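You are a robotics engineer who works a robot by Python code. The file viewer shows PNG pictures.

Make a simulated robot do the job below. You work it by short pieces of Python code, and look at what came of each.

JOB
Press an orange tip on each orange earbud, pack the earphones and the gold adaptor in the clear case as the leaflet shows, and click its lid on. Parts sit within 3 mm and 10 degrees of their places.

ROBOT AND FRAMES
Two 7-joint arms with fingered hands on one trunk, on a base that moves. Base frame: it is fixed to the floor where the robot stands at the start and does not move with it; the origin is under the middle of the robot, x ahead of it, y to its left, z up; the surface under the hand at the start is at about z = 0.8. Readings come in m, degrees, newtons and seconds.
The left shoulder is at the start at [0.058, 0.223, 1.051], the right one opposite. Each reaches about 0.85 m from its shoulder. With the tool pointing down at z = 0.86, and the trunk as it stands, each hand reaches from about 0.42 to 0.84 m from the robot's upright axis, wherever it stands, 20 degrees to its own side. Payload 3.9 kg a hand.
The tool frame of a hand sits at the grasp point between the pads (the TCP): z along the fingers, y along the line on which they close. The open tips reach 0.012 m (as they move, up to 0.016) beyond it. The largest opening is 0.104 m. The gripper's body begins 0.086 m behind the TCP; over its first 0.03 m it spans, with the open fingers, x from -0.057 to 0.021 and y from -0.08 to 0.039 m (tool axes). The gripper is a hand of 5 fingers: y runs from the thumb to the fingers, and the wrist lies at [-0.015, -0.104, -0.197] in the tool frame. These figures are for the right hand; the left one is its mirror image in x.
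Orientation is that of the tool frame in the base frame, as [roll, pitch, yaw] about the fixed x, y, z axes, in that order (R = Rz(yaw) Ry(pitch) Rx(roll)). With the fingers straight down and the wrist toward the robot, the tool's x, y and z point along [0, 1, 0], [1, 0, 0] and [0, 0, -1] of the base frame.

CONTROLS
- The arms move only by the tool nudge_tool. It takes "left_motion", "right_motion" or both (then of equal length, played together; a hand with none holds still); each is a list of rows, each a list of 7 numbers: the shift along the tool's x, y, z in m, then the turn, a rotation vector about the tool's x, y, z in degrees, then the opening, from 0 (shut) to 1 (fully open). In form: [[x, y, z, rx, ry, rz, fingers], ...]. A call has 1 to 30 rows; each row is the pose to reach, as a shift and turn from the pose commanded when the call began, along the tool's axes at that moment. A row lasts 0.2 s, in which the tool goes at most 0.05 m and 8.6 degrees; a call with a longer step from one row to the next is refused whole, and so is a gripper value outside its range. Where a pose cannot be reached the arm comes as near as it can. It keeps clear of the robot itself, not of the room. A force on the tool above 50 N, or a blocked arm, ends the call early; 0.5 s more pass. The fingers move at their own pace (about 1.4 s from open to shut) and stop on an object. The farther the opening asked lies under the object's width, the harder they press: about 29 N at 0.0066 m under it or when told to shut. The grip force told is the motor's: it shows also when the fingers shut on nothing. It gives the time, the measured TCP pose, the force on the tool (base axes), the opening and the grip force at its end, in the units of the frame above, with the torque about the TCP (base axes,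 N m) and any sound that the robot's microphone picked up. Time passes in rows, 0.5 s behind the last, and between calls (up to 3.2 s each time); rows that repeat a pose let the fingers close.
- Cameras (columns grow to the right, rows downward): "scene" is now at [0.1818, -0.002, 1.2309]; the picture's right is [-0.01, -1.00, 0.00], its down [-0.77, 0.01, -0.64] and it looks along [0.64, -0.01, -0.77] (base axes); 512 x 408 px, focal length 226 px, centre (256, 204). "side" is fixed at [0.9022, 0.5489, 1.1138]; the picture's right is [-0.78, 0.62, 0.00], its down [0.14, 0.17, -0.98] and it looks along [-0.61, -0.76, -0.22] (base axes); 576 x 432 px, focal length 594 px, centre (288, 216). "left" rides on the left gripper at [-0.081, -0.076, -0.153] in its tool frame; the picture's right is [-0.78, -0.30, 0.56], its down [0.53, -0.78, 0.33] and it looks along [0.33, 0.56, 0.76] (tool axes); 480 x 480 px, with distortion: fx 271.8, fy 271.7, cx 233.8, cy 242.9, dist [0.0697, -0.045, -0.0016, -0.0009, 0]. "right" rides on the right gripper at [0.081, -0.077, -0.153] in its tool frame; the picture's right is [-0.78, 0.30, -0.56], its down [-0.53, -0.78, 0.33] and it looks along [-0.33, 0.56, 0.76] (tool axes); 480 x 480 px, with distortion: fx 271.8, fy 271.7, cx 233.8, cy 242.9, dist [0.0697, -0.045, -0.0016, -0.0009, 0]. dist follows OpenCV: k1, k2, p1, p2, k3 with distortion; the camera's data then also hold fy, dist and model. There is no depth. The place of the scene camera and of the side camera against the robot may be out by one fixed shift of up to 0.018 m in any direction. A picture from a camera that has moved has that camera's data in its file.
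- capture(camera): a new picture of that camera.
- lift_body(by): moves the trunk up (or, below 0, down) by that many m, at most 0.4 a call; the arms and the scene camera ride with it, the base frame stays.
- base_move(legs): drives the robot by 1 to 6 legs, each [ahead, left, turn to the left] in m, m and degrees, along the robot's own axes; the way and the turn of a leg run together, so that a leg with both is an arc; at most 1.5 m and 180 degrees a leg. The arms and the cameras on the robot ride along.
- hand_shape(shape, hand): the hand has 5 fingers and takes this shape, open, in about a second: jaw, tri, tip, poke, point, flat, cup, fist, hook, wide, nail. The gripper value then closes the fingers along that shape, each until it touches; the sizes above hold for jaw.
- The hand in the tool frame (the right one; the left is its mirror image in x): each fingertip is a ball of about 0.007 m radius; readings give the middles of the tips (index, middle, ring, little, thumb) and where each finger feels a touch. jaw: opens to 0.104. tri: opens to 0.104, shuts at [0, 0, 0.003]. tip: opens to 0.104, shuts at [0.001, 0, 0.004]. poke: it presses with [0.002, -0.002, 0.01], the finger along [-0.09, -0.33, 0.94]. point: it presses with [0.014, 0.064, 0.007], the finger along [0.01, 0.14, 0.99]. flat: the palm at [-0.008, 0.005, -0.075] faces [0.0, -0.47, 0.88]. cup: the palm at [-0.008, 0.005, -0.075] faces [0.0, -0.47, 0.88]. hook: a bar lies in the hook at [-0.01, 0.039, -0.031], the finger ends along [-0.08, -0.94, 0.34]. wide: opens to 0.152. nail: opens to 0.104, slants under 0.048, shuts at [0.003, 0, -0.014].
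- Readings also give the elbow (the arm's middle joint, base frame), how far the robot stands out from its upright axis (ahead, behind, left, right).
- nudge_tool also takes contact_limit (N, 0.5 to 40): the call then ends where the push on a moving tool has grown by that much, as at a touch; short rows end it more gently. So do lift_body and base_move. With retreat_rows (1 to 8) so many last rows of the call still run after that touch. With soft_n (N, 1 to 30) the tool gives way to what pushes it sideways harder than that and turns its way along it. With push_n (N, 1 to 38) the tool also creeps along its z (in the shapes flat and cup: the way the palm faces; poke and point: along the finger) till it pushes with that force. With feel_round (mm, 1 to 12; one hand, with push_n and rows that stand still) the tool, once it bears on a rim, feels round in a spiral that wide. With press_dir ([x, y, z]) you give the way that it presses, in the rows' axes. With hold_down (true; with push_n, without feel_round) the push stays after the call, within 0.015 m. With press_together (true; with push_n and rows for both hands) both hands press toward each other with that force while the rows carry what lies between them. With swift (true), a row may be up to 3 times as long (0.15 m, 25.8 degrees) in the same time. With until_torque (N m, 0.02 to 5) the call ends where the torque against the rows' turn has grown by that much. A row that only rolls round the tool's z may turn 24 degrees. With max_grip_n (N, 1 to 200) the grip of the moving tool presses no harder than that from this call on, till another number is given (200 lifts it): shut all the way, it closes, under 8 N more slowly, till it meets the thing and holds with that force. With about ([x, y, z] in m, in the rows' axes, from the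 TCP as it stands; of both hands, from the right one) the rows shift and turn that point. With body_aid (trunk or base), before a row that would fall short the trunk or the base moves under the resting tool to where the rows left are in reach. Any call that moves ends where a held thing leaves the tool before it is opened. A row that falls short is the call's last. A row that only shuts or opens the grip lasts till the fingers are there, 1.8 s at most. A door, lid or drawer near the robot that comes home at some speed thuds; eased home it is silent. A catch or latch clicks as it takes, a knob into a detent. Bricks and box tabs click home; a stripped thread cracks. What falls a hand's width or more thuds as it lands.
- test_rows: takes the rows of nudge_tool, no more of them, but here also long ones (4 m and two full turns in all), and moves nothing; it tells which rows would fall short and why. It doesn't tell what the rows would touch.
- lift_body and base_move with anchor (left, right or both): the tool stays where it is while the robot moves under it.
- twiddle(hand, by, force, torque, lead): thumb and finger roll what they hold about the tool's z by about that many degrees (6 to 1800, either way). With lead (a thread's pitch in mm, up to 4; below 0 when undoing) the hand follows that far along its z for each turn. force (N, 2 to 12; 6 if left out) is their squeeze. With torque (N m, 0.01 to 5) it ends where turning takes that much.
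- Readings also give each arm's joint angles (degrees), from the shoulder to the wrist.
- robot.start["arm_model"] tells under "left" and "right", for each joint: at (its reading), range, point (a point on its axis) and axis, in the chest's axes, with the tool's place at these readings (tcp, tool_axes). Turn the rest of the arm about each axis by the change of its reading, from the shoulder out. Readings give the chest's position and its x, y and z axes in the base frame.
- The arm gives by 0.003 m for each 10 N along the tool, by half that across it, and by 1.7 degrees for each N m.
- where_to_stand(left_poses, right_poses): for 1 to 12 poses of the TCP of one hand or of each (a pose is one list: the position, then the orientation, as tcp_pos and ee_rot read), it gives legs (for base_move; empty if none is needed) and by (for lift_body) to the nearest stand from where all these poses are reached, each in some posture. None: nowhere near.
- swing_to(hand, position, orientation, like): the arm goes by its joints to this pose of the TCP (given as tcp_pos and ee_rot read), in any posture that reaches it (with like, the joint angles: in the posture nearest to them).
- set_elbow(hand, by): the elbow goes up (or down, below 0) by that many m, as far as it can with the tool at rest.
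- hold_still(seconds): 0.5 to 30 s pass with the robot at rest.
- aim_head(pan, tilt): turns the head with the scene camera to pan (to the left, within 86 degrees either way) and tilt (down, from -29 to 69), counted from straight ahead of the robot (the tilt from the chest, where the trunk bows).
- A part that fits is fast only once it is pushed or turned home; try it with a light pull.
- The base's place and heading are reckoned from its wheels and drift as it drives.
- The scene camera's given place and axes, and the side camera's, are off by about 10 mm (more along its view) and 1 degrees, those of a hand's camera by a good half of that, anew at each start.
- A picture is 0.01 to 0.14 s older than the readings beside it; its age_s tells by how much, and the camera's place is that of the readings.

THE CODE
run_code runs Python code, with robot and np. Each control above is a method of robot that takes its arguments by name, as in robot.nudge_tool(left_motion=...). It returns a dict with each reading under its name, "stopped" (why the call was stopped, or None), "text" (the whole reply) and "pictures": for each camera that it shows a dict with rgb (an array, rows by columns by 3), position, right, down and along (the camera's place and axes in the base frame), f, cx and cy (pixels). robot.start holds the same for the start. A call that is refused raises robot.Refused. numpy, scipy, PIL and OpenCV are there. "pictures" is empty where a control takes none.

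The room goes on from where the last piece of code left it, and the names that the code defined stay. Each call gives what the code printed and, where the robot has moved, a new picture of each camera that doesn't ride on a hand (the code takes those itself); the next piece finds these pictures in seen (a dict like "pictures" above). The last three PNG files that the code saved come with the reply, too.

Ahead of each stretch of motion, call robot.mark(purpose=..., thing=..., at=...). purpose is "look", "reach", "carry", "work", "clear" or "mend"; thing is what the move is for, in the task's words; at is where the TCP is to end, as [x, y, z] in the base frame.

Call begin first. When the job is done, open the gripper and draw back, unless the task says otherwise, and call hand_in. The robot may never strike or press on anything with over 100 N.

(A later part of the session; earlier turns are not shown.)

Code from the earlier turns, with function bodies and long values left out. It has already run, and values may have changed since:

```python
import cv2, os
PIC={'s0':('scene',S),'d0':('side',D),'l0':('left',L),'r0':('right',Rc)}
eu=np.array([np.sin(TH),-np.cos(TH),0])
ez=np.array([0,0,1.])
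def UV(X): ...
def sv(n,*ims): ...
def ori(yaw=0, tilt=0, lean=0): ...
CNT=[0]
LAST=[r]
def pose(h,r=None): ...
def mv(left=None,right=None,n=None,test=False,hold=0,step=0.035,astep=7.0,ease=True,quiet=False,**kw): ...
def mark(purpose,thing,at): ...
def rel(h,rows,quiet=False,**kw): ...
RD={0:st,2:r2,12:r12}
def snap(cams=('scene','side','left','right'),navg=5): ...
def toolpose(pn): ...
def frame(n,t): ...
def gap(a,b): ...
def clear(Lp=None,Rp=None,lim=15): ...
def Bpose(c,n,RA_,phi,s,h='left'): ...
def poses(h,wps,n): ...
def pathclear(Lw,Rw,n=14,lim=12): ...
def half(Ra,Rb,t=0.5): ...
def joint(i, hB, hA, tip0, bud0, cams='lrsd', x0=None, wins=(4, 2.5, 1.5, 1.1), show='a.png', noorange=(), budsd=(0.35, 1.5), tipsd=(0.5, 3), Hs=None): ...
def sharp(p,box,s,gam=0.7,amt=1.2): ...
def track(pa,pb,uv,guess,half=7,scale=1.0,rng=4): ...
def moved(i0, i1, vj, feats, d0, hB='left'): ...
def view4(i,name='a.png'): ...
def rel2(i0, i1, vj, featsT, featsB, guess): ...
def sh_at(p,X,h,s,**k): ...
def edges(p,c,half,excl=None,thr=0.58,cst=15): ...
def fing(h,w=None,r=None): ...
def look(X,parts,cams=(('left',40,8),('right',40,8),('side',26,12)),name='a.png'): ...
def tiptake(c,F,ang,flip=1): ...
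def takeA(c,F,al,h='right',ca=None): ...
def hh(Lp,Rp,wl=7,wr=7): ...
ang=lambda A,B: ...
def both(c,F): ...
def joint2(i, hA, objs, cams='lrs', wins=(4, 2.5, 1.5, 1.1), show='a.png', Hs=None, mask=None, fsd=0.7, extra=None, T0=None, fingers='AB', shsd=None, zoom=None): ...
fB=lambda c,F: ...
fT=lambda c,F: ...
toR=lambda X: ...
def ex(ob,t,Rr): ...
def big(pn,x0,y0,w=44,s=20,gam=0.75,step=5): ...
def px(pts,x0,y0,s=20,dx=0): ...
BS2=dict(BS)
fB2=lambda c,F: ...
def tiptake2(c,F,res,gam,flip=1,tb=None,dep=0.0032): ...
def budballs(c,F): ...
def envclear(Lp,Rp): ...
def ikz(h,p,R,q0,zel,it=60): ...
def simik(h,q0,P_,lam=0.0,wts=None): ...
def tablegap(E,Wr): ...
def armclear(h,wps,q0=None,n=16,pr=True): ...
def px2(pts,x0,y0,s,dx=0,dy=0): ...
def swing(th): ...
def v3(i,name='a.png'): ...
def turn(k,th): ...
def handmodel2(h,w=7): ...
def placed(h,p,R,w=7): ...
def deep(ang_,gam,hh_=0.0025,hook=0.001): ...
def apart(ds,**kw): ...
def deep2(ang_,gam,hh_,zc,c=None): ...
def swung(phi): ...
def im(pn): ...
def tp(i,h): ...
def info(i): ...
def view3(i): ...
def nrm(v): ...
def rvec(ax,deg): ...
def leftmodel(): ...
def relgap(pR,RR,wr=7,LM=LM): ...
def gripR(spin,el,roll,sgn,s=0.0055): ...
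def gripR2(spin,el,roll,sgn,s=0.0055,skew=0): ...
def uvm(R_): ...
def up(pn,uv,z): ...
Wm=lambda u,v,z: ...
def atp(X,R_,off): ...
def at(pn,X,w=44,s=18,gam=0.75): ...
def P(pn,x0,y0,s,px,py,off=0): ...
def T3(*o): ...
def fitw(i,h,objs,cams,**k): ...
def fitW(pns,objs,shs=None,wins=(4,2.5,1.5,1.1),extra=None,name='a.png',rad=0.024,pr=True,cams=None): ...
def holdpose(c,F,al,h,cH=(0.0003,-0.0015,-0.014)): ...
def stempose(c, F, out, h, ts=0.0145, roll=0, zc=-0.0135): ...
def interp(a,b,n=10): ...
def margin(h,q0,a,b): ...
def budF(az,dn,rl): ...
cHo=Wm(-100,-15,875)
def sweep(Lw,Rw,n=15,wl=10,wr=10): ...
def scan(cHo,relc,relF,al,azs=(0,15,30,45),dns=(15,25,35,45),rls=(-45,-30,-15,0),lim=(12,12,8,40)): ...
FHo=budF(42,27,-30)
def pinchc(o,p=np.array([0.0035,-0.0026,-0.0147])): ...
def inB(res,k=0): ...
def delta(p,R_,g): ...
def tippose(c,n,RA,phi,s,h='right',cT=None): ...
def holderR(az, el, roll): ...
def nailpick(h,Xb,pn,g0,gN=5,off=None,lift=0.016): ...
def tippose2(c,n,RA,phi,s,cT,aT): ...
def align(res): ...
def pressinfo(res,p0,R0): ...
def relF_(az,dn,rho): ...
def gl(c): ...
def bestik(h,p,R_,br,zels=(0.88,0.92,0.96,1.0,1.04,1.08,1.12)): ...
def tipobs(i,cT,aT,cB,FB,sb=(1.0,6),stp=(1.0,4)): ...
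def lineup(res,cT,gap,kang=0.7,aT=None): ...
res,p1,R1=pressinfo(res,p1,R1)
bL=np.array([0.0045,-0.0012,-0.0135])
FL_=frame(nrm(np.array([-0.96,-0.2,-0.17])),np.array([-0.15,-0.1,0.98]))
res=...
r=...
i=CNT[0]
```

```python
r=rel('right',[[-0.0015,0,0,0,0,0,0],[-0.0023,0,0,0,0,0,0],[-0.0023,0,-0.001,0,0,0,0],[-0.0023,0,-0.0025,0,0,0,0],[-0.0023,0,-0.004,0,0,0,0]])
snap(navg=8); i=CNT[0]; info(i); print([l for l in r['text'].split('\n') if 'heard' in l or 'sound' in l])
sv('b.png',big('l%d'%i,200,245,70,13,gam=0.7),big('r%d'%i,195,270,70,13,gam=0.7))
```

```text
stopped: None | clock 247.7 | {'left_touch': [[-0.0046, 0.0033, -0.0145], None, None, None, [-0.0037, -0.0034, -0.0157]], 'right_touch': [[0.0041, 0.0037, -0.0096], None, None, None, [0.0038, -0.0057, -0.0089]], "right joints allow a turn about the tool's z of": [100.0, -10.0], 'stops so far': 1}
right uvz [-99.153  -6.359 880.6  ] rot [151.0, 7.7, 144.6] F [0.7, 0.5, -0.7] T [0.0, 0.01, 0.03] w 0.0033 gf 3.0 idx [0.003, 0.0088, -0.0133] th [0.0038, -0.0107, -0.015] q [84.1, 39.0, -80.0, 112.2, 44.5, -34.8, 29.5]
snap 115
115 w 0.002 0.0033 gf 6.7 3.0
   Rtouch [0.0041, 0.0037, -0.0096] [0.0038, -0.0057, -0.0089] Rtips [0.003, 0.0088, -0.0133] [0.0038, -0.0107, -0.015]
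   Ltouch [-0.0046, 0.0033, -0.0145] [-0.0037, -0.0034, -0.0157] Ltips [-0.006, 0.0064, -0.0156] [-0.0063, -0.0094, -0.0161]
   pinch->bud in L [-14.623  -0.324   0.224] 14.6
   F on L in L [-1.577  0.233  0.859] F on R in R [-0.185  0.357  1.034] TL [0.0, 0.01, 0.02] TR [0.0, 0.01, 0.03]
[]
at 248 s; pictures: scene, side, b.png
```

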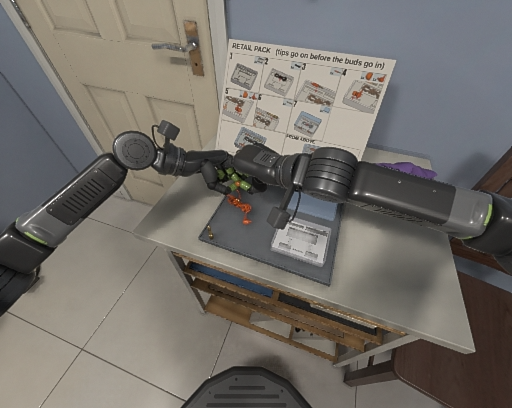

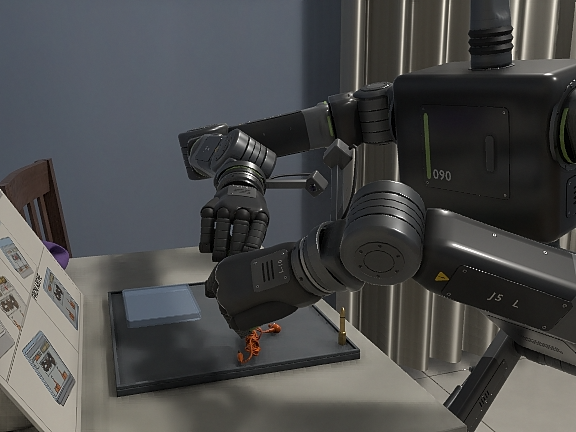

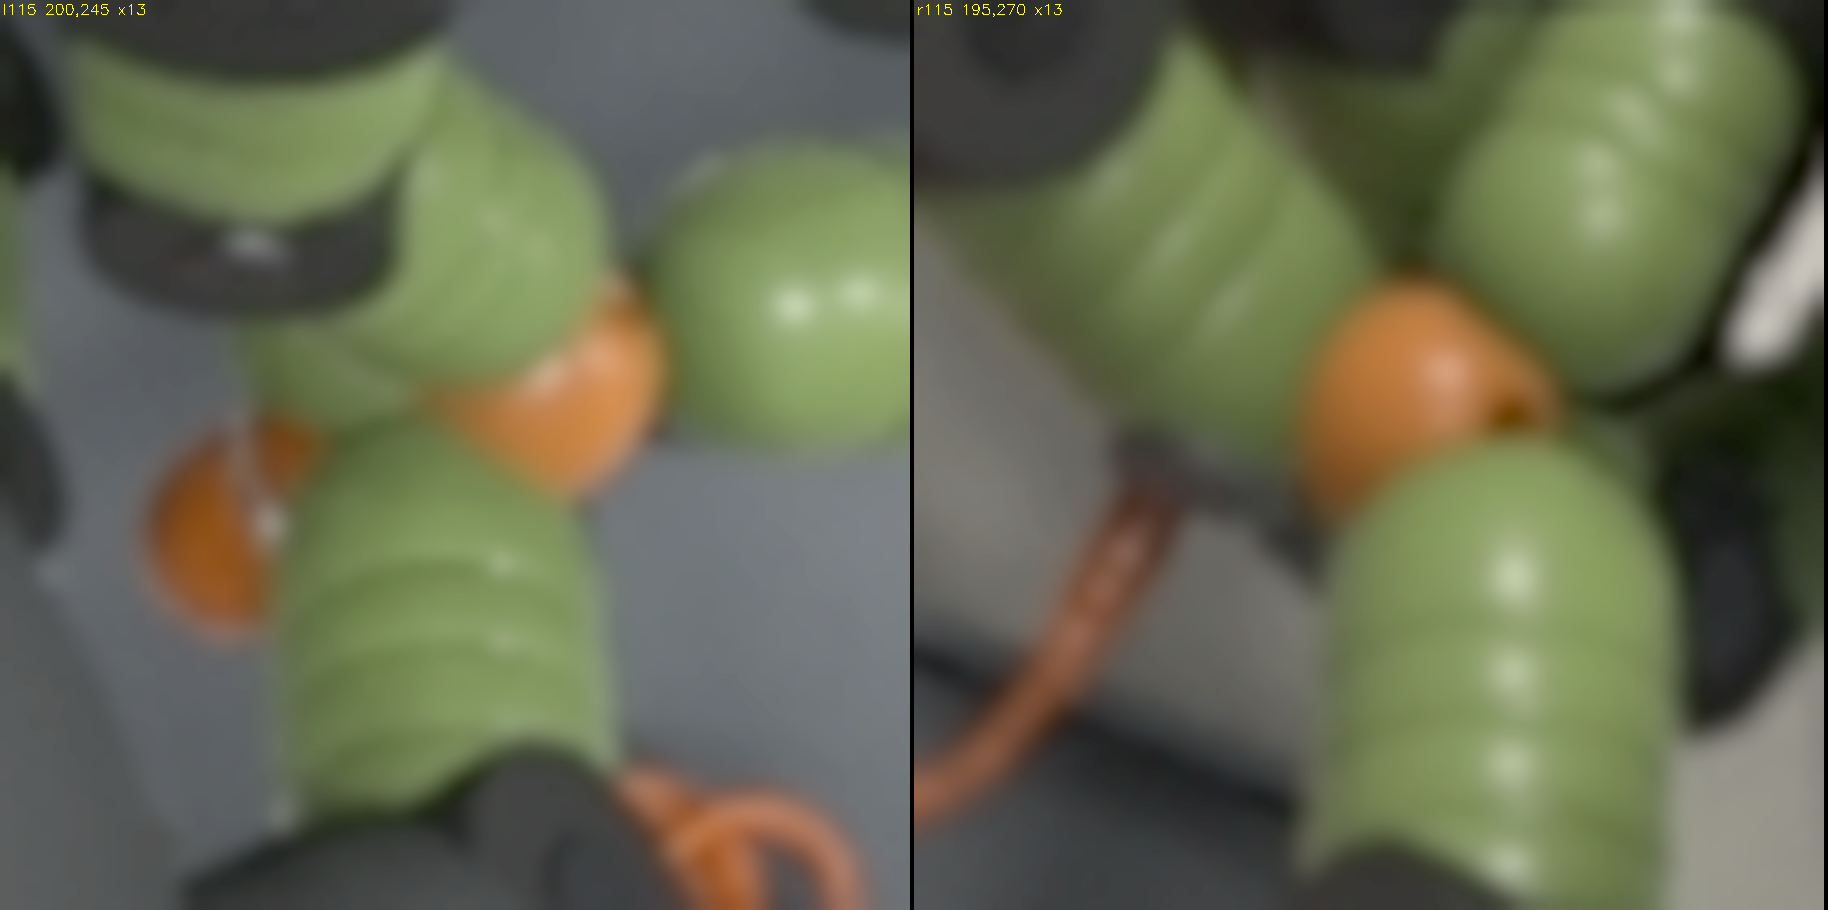

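```python
r=robot.hold_still(seconds=0.8); LAST[0]=r
pR,RR=toolpose('r115'); pL,RL=toolpose('l115')
print('F on R in R',RR.T@np.array(r['right_mean force']),'F on L in R',RR.T@np.array(r['left_mean force']))
print(r['right_grip_width'],r['right_grasp_force'],r['left_grip_width'],r['left_grasp_force'],r['right_touch'],r['left_touch'])
snap(navg=10); i=CNT[0]
res=joint2(i,'left',tipobs(i,np.array([0.0055,-0.0005,-0.0062]),nrm(np.array([-0.2,-0.1,-1])),bL,FL_,sb=(1.5,8),stp=(1.5,10)),cams='lr',wins=(3,2,1.5,1.1))
align(res)
sv('b.png',big('l%d'%i,200,245,70,13,gam=0.7),big('r%d'%i,195,270,70,13,gam=0.7))
sv('c.png',at('s%d'%i,pL,50,16))
```

```text
F on R in R [-0.213  0.392  0.238] F on L in R [-0.04   0.01  -0.046]
0.0033 3.6 0.0008 6.2 [[0.0041, 0.0042, -0.009], None, None, None, [0.0039, -0.0058, -0.0098]] [[-0.0018, 0.0035, -0.0141], None, None, None, [-0.0013, -0.0034, -0.0156]]
snap 116
dt [ 0.31 -1.73  0.43] A fingers [[-4.4, 7.1, -14.5], [-3.8, -9.4, -14.6]] B fingers [[3.3, 8.6, -13.0], [3.0, -10.7, -15.8]] shifts [-0.1 -0.1 -0.1 -0. ]
  in left [  6.8   0.3 -12. ] [-0.935 -0.348 -0.072] [-0.01 -0.19  0.98] | in right [ 6.2  0.1 14.7] [ 0.173 -0.158 -0.972] [ 0.19 -0.96  0.19]
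  in left [-13.4  -3.2 -17.5] [-0.987 -0.09  -0.13 ] [ 0.09 -1.   -0.01] | in right [ 6.   0.7 -6.5] [-0.09  -0.103 -0.991] [ 1.   -0.01 -0.09]
nozzle end depth in tip -7.3 lateral [ 2.01 -3.58  0.19] angle [ -3.2 -14.9   1.8]
at 248 s; pictures: scene, side, a.png, b.png, c.png
```

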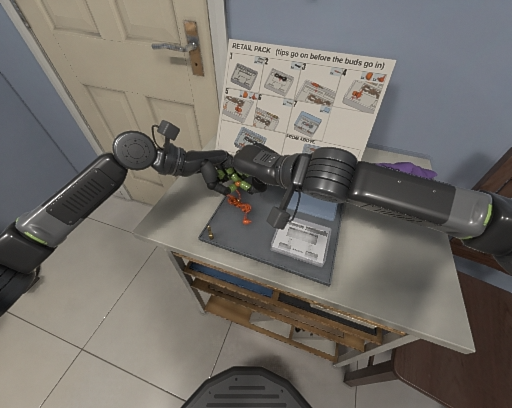

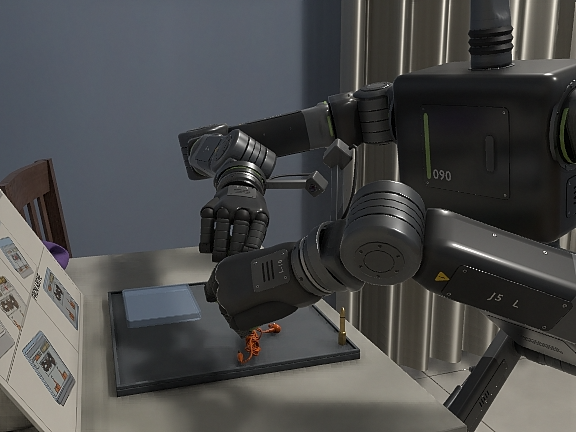

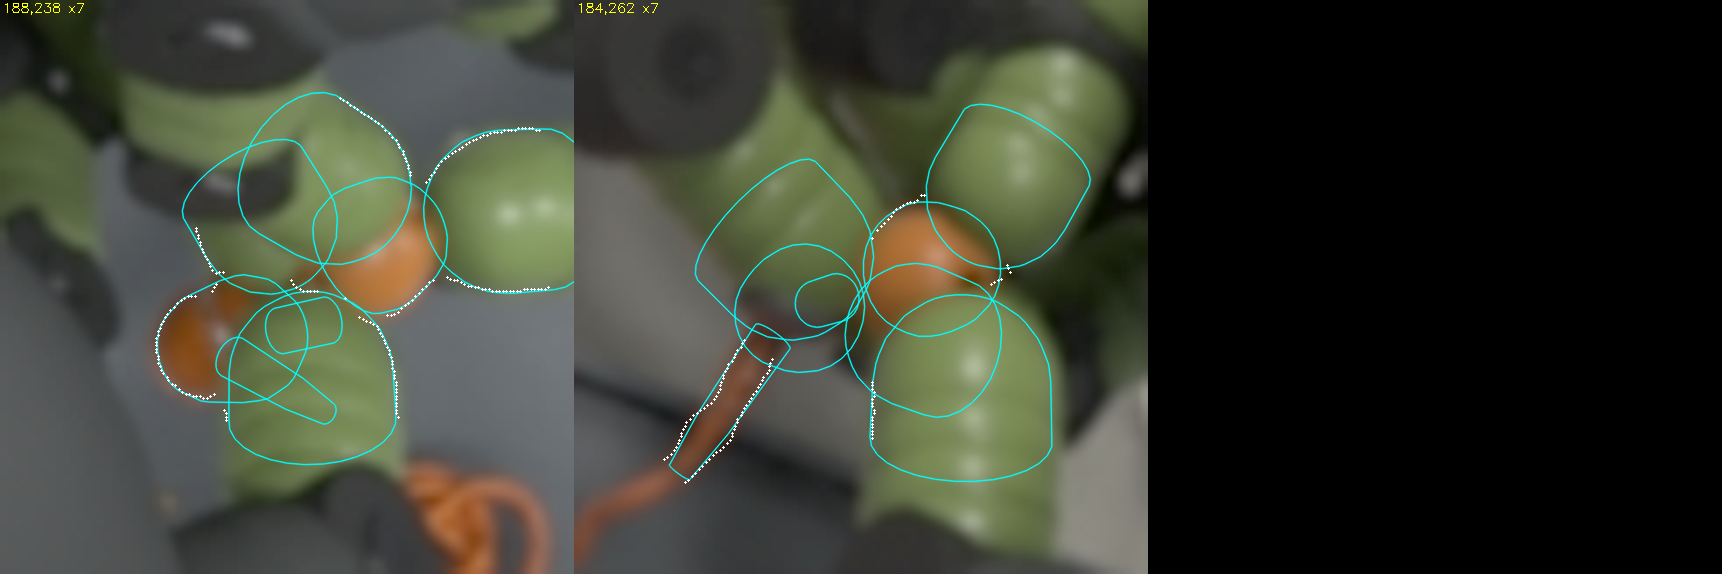

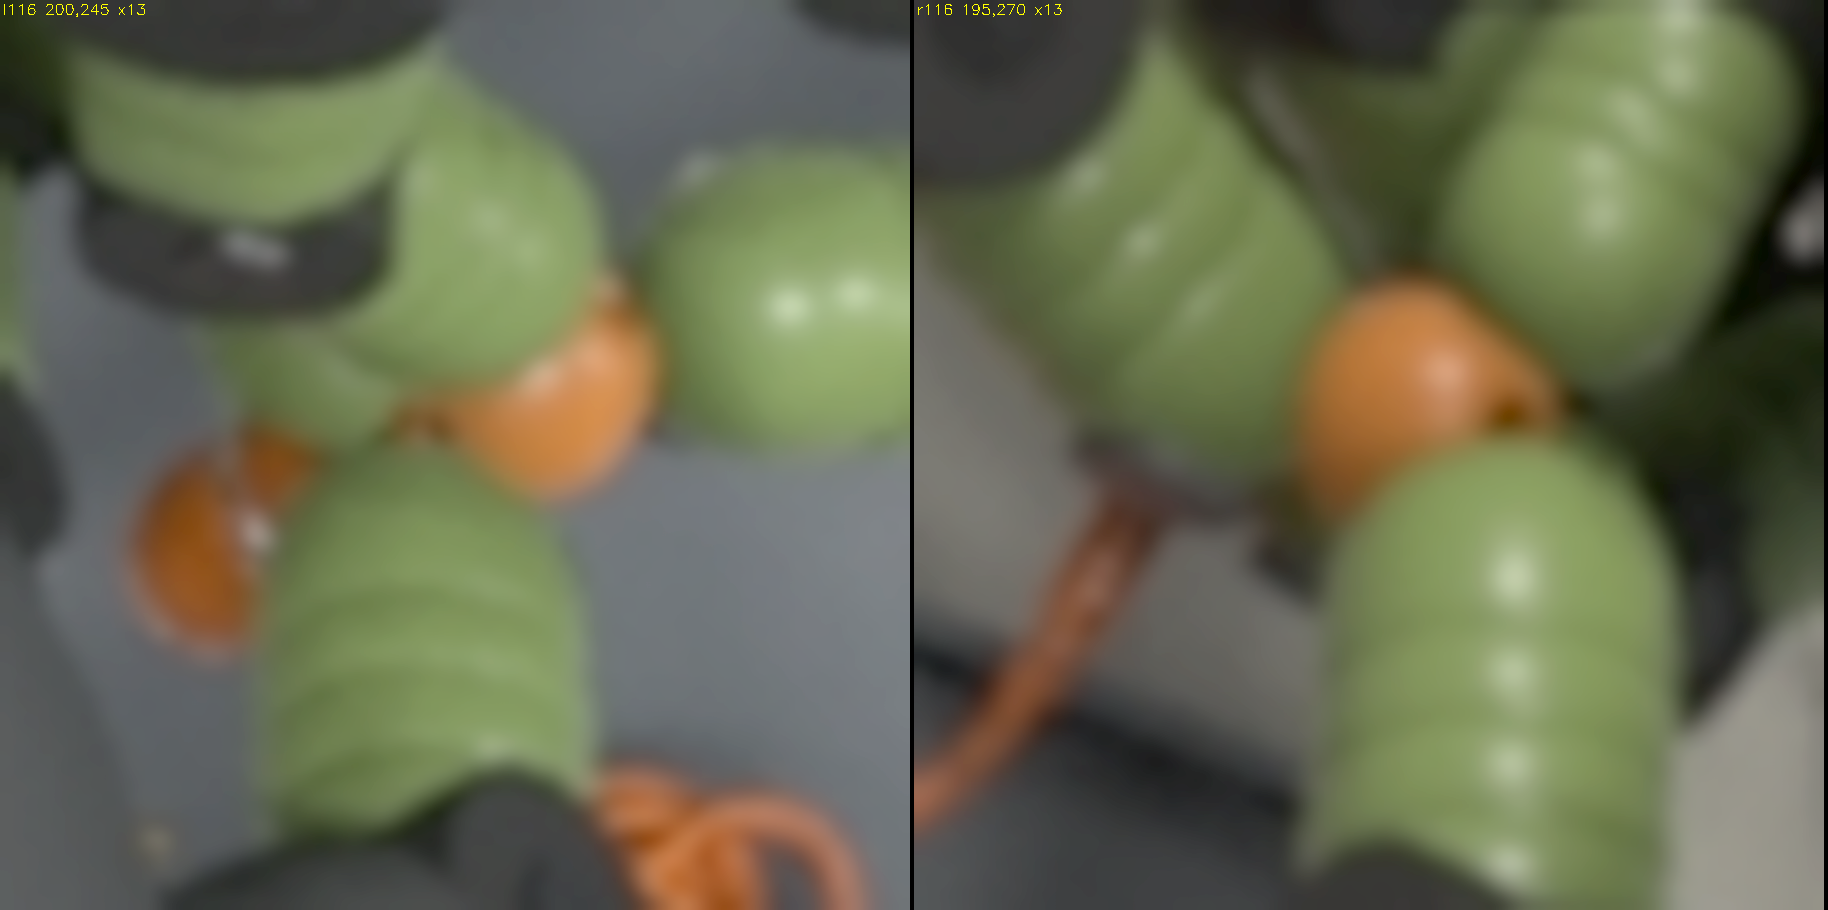

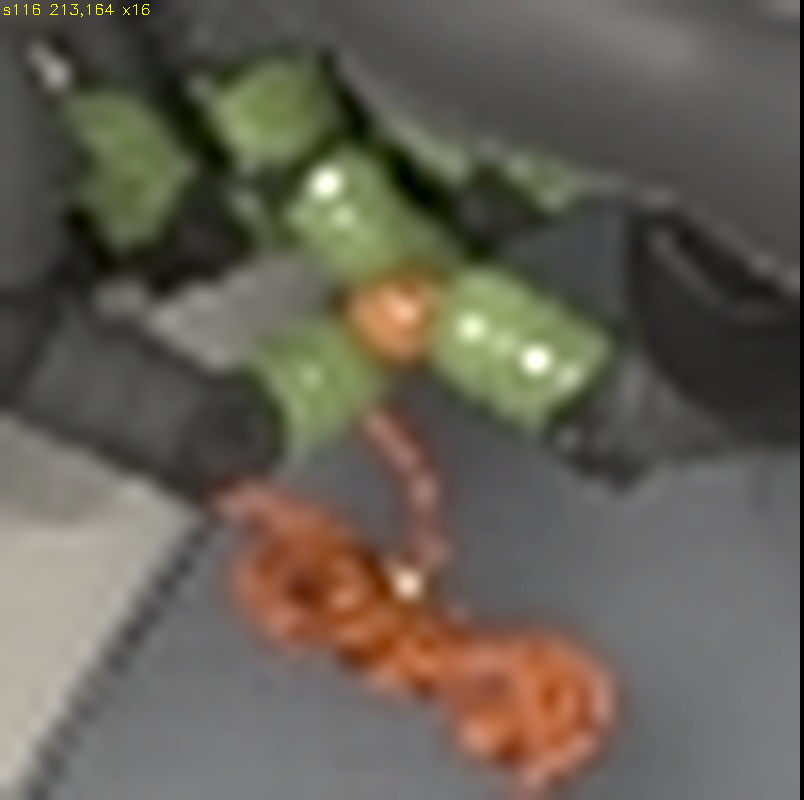

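```python
pR,RR=pose('right'); Rd=ori(65)
cT_=np.array([0.0052,-0.0003,-0.0065]); Xs=Wm(-72,68,808.1)
pd=Xs-Rd@cT_
Rw=[(pR-0.022*RR[:,2],RR,0),(Wm(-48,45,880),half(RR,Rd,0.6),0),(Wm(-60,64,845),half(RR,Rd,0.95),0),(pd+0.012*ez,Rd,0)]
a=armclear('right',Rw); sweep(None,Rw,15)
if a[0]>40 and a[1]>5:
    mark('mend','second orange tip',pd)
    r=mv(None,Rw,n=13)
    snap(); i=CNT[0]; info(i)
    pc,Rc=toolpose('r%d'%i); pL,RL=toolpose('l%d'%i)
    sv('b.png',at('r%d'%i,pc+Rc@cT_,50,13),at('d%d'%i,pc+Rc@cT_,50,13),big('l%d'%i,200,255,60,11,gam=0.7))
```

```text
right forearm-table min 127 (row 0) end 160 | margin min 29 end 51 | elbow z end 1.024 [ 94.  29. -89.  84.  77. -52.  15.]
hands [16, 26, 25, 25, 22, 19, 20, 23, 21, 18, 21, 24, 25, 25, 21] Lthumb-Rinail
env [42, 42, 42, 42, 42, 42, 42, 42, 42, 42, 42, np.float64(38.457235840804124), 31, 21, 12]
stopped: None | clock 251.5 | {'left_touch': [[-0.0018, 0.0033, -0.0137], None, None, None, [-0.001, -0.0037, -0.0139]], 'right_touch': [[0.0042, 0.0042, -0.0081], None, None, None, [0.0054, -0.0054, -0.0088]], "right joints allow a turn about the tool's z of": [140.0, -80.0], 'stops so far': 1}
right uvz [-70.91   72.516 813.7  ] rot [179.8, 0.0, 134.4] F [0.0, -0.1, 0.0] T [0.01, 0.0, -0.01] w 0.0041 gf 3.3 idx [0.0038, 0.0084, -0.014] th [0.0038, -0.0107, -0.015] q [93.1, 28.5, -87.5, 84.7, 75.5, -52.6, 14.9]
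snap 117
117 w 0.0 0.0041 gf 6.7 3.3
   Rtouch [0.0042, 0.0042, -0.0081] [0.0054, -0.0054, -0.0088] Rtips [0.0038, 0.0084, -0.014] [0.0038, -0.0107, -0.015]
   Ltouch [-0.0018, 0.0033, -0.0137] [-0.001, -0.0037, -0.0139] Ltips [-0.0043, 0.006, -0.0128] [-0.0039, -0.009, -0.0147]
   pinch->bud in L [23.599 82.491 51.865] 100.3
   F on L in L [-0.586  0.462  0.056] F on R in R [-0.071 -0.07  -0.   ] TL [-0.04, -0.04, -0.02] TR [0.01, 0.0, -0.01]
at 252 s; pictures: scene, side, b.png
```

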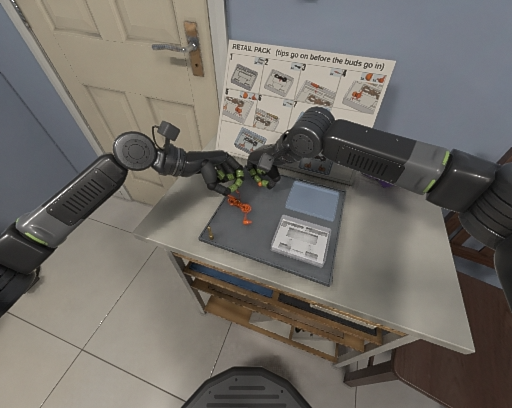

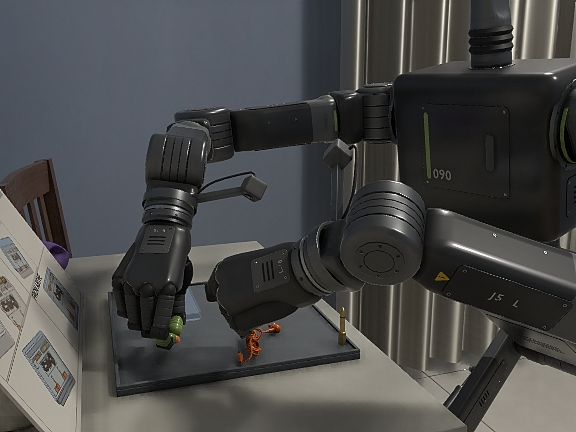

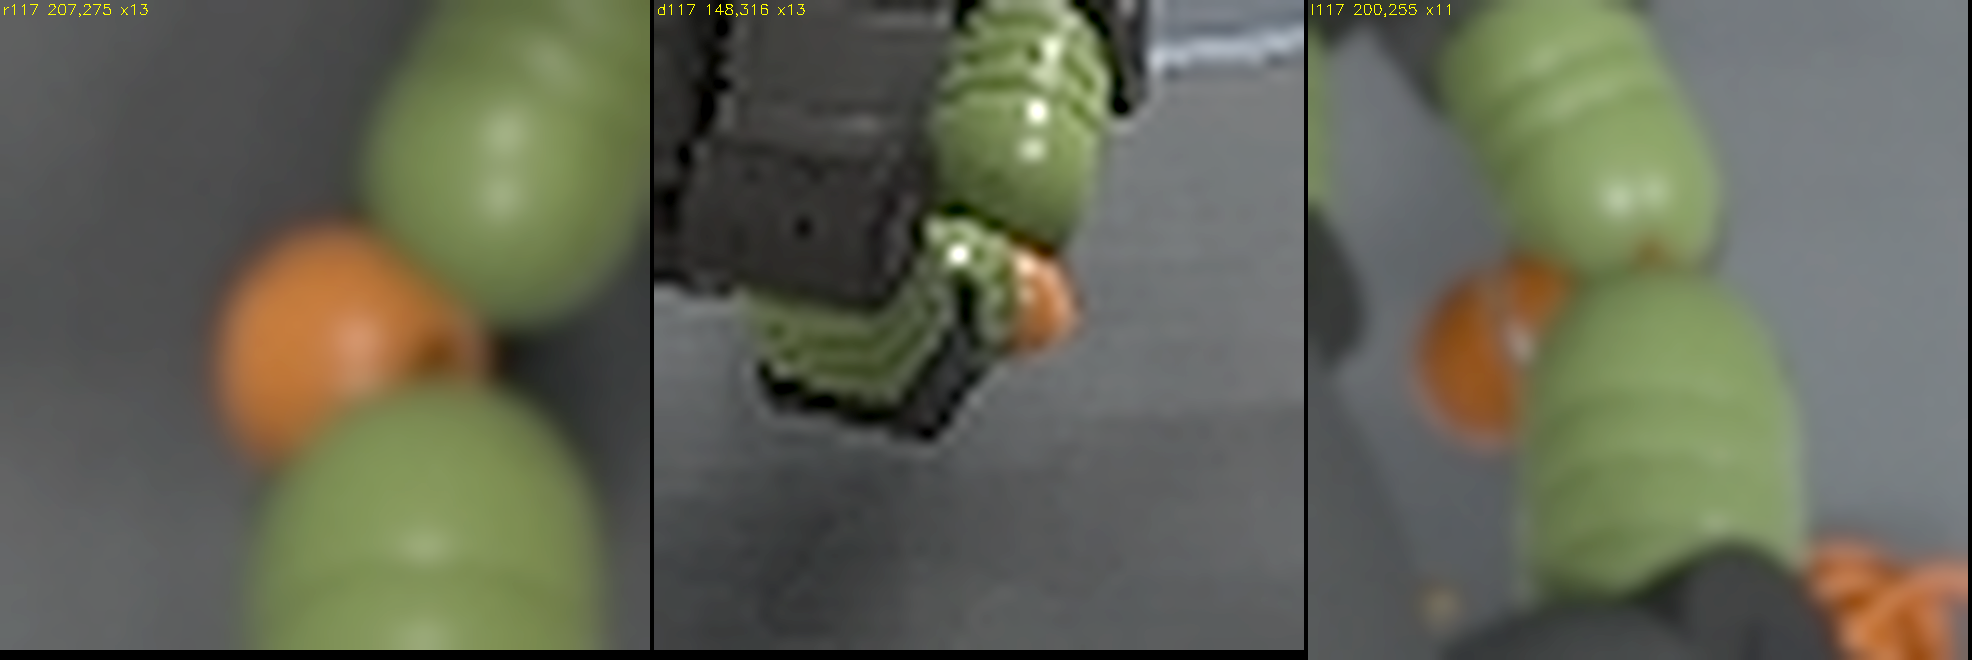

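```python
r=rel('right',[[0,0,0.005,0,0,0,0],[0,0,0.009,0,0,0,0],[0,0,0.0115,0,0,0,0],[0,0,0.0135,0,0,0,0]],contact_limit=2.0)
r=rel('right',[[0,0,0,0,0,0,0.06],[0,0,0,0,0,0,0.09],[0,0,0,0,0,0,0.12],[0,0,0,0,0,0,0.15]])
snap(); i=CNT[0]
pc,Rc=toolpose('r%d'%i)
sv('b.png',at('r%d'%i,pc+Rc@cT_,50,13),at('d%d'%i,pc+Rc@cT_,50,13),big('l%d'%i,200,255,60,11,gam=0.7))
```

```text
stopped: stopped in row 4 (right hand): the force on the tool changed by as much as was asked; the commanded pose now lies on the row's line, as far along as the tool got | clock 252.8 | {'left_touch': [[-0.0019, 0.003, -0.013], None, None, None, [-0.0012, -0.0037, -0.0154]], 'right_touch': [[0.0038, 0.0043, -0.0088], None, None, None, [0.003, -0.0056, -0.0096]], "right joints allow a turn about the tool's z of": [140.0, -80.0], 'stops so far': 1, 'stopped in row 4 (right hand)': "the force on the tool changed by as much as was asked; the commanded pose now lies on the row's line, as far along as the tool got"}
right uvz [-70.384  72.822 804.4  ] rot [179.8, 0.0, 134.4] F [0.4, 0.0, -0.6] T [-0.04, 0.04, 0.0] w 0.0047 gf 3.4 idx [0.0038, 0.0084, -0.014] th [0.0027, -0.0125, -0.0151] q [92.2, 28.4, -87.6, 84.5, 74.6, -51.9, 14.9]
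stopped: None | clock 254.3 | {'left_mean force': [0.15, -0.09, -0.19], 'left_touch': [[-0.0026, 0.0037, -0.0144], None, None, None, [-0.0012, -0.0037, -0.0155]], 'right_mean force': [0.14, 0.18, 0.09], "right joints allow a turn about the tool's z of": [140.0, -80.0], 'stops so far': 1}
right uvz [-70.723  72.587 804.4  ] rot [179.8, 0.0, 134.4] F [-1.0, -0.7, 0.1] T [-0.02, -0.01, -0.03] w 0.0147 gf 0.0 idx [0.0033, 0.0148, -0.0125] th [0.0028, -0.0148, -0.0146] q [92.1, 28.3, -87.6, 84.4, 74.6, -51.9, 15.0]
snap 118
at 254 s; pictures: scene, side, b.png
```

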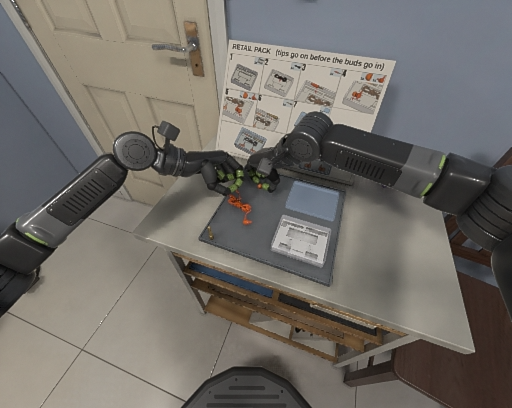

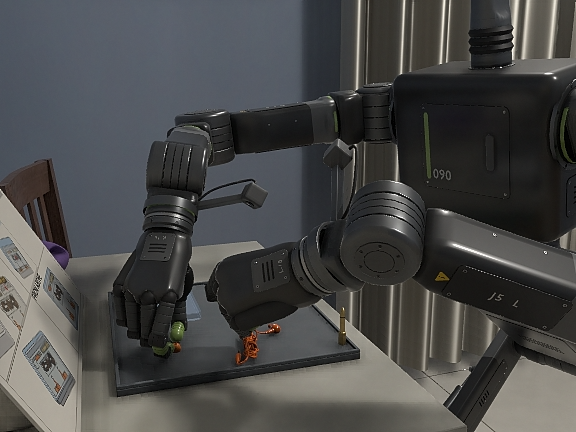

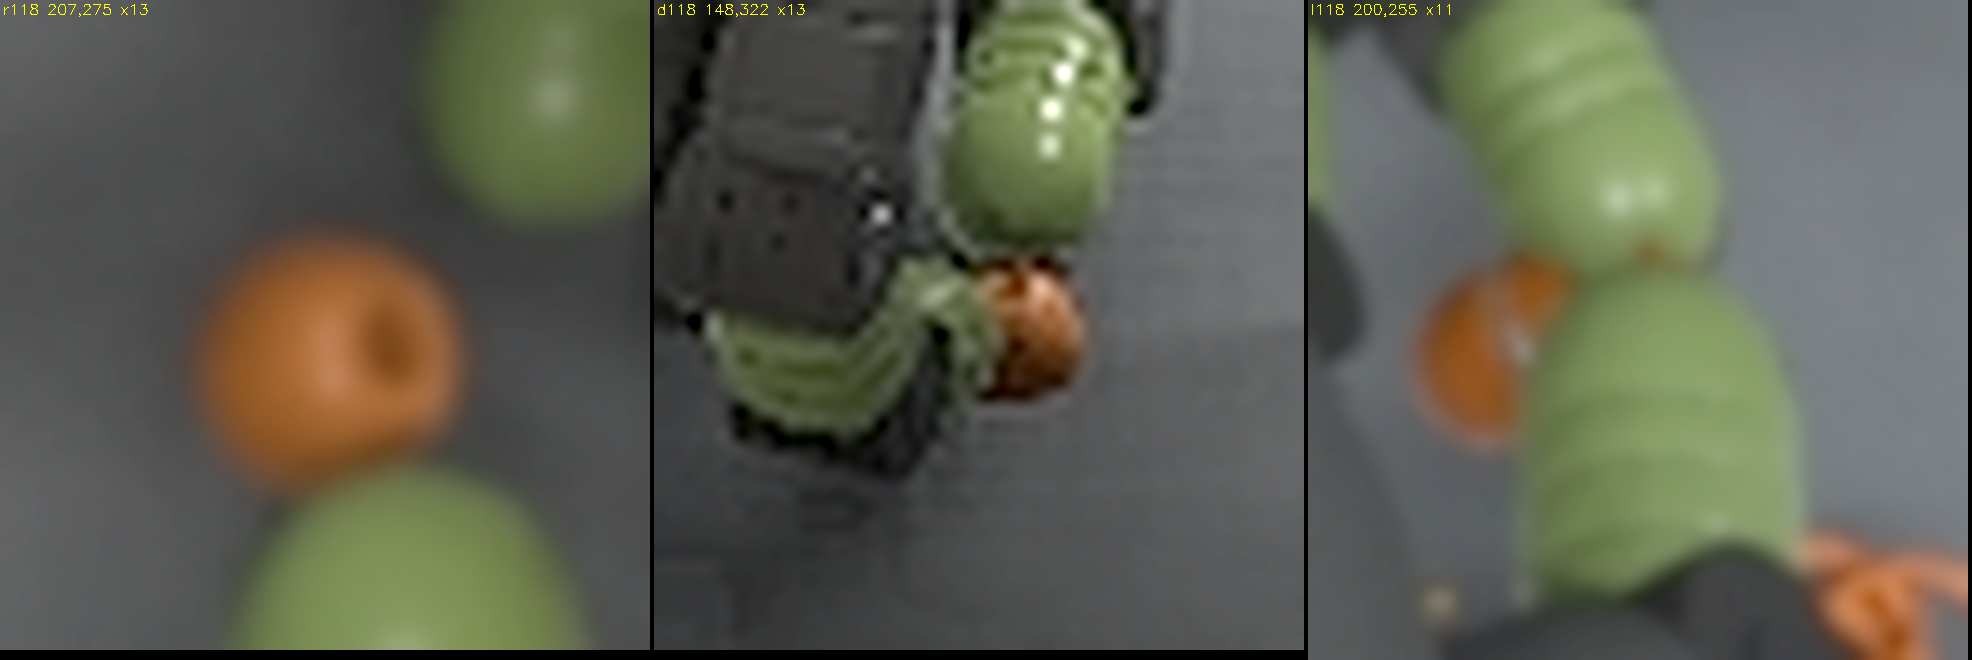

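```python
o=fitW(['r118'],[(fT,Wm(-72,66,808.6),frame(ez,eu),2.0,1)],shs=[0.1],extra=lambda o:[(o[0][0][2]-0.8086)*1000/0.2])
X2=o[0][0].copy()
pL,RL=toolpose('l118')
bL=np.array([0.0068,-0.0005,-0.012]); FL_=frame(nrm(np.array([-0.95,-0.25,-0.12])),np.array([-0.05,-0.15,0.98]))
try:
    ob=fitW(['l118','r118'],[(fB2,pL+RL@bL,RL@FL_,1.5,8)],shs=[0.1,1.5],name='b.png')
    print('bud in L',RL.T@(ob[0][0]-pL)*1000,(RL.T@ob[0][1]).T.round(2))
except Exception as e: print(e)
print(BS2)
print(uvm(FHo),UV(cHo)*1000)
for k in ('relF','relc'):
    print(k,globals().get(k))
sv('c.png',cv2.resize(PIC['r118'][1]['rgb'],None,fx=2,fy=2,interpolation=cv2.INTER_CUBIC))
```

```text
fit [-71.2  67.6 808.7] [[0.0, 0.0, 1.0], [1.0, -0.0, -0.0]]
  shifts [-0.  0.]
  fit [-108.5  -11.7  866.8] [[0.08, -0.51, 0.86], [0.93, -0.27, -0.24]]
  shifts [ 0.   0.   2.8 -0.4]
bud in L [  6.721  -0.387 -12.117] [[-0.74 -0.49 -0.47]
 [-0.46 -0.14  0.88]
 [-0.49  0.86 -0.12]]
{'r0': 4.2, 'r1': 5.3, 'R': 6.1, 'rear': 5.3, 'sr': 4.0, 'sh': 8.9, 'rsh': 3.6, 'rn': 2.2, 'ln': 14.2, 'rs': 2.1, 'so': -0.2}
[[ 0.75 -0.49  0.45]
 [ 0.66  0.6  -0.45]
 [-0.04  0.63  0.77]] [-100.  -15.  875.]
relF [[-0.004 -0.871  0.491]
 [-0.934  0.178  0.309]
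 [-0.356 -0.457 -0.815]]
relc [ 0.015 -0.005 -0.01 ]
at 254 s; pictures: a.png, b.png, c.png
```

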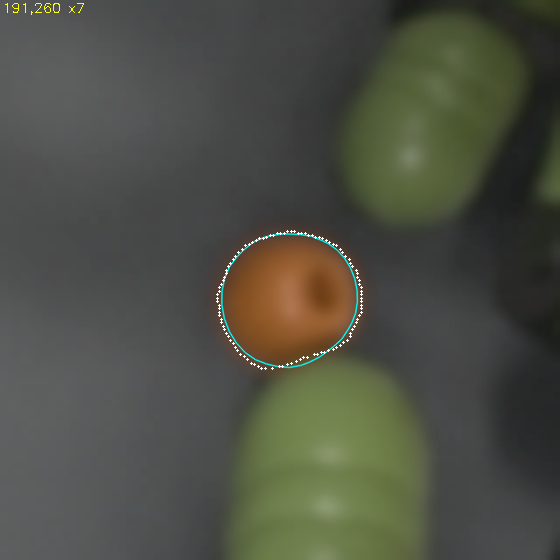

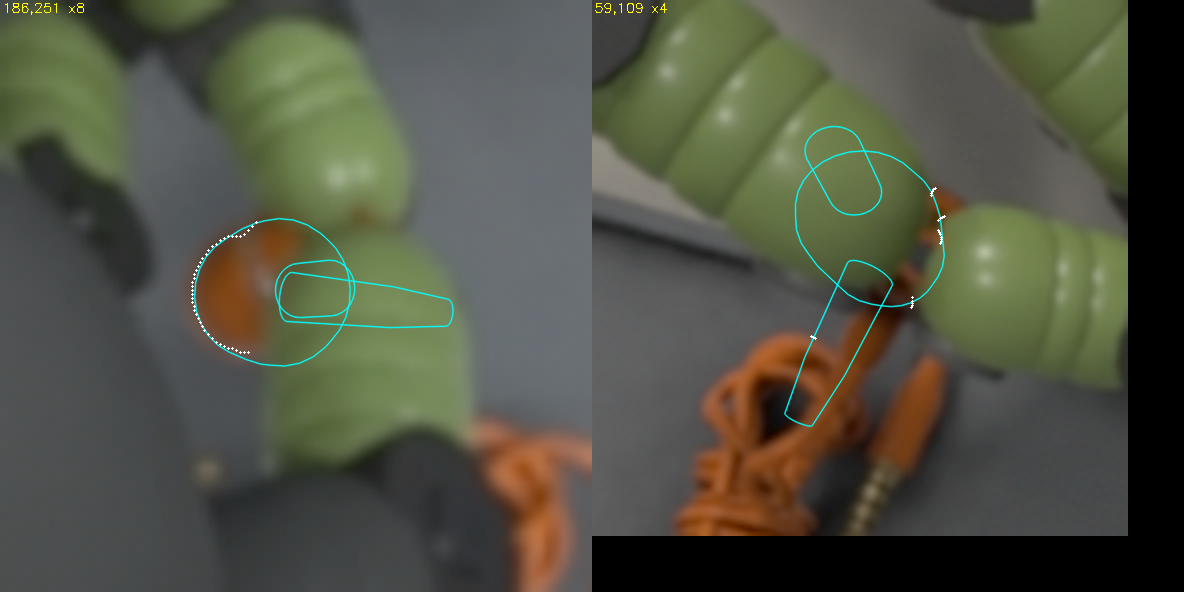

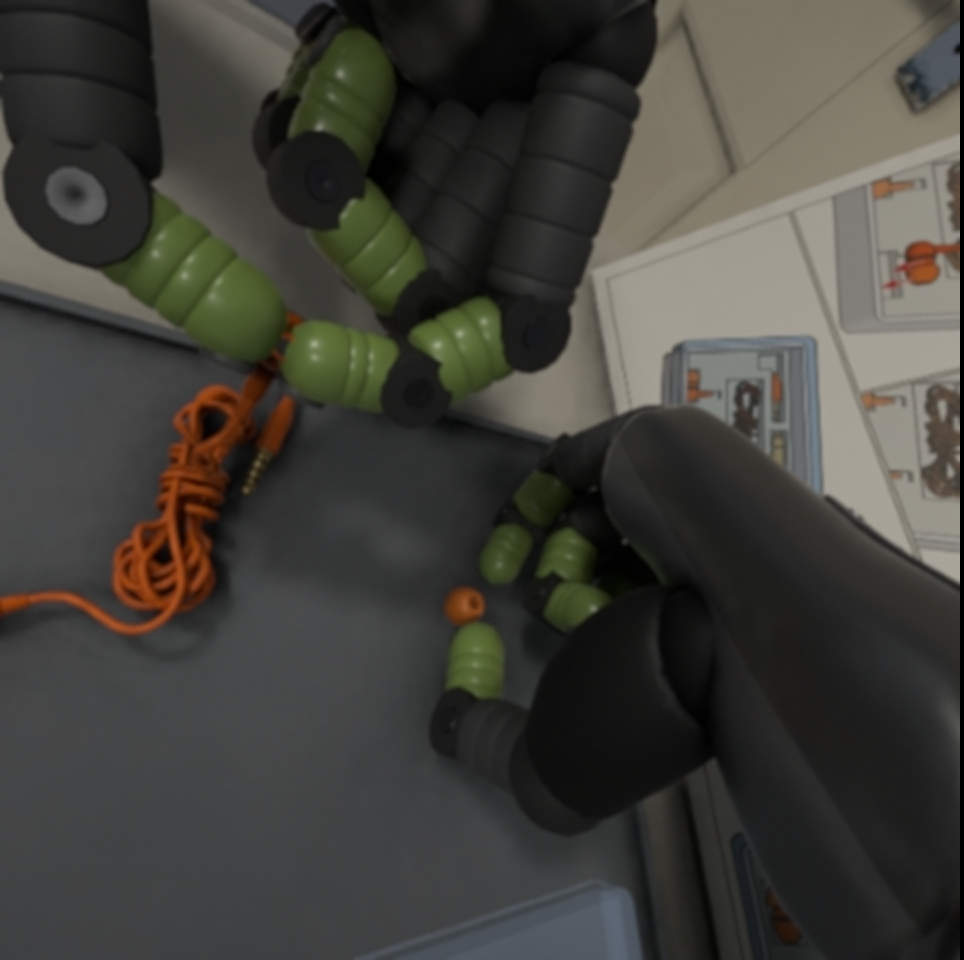

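```python
sv('a.png',big('l118',205,262,44,20,gam=0.7),big('r118',110,145,66,14,gam=0.6))
sv('b.png',at('s118',pL,50,16),at('d118',pL,80,10,gam=0.6))
```

```text
at 254 s; pictures: a.png, b.png
```

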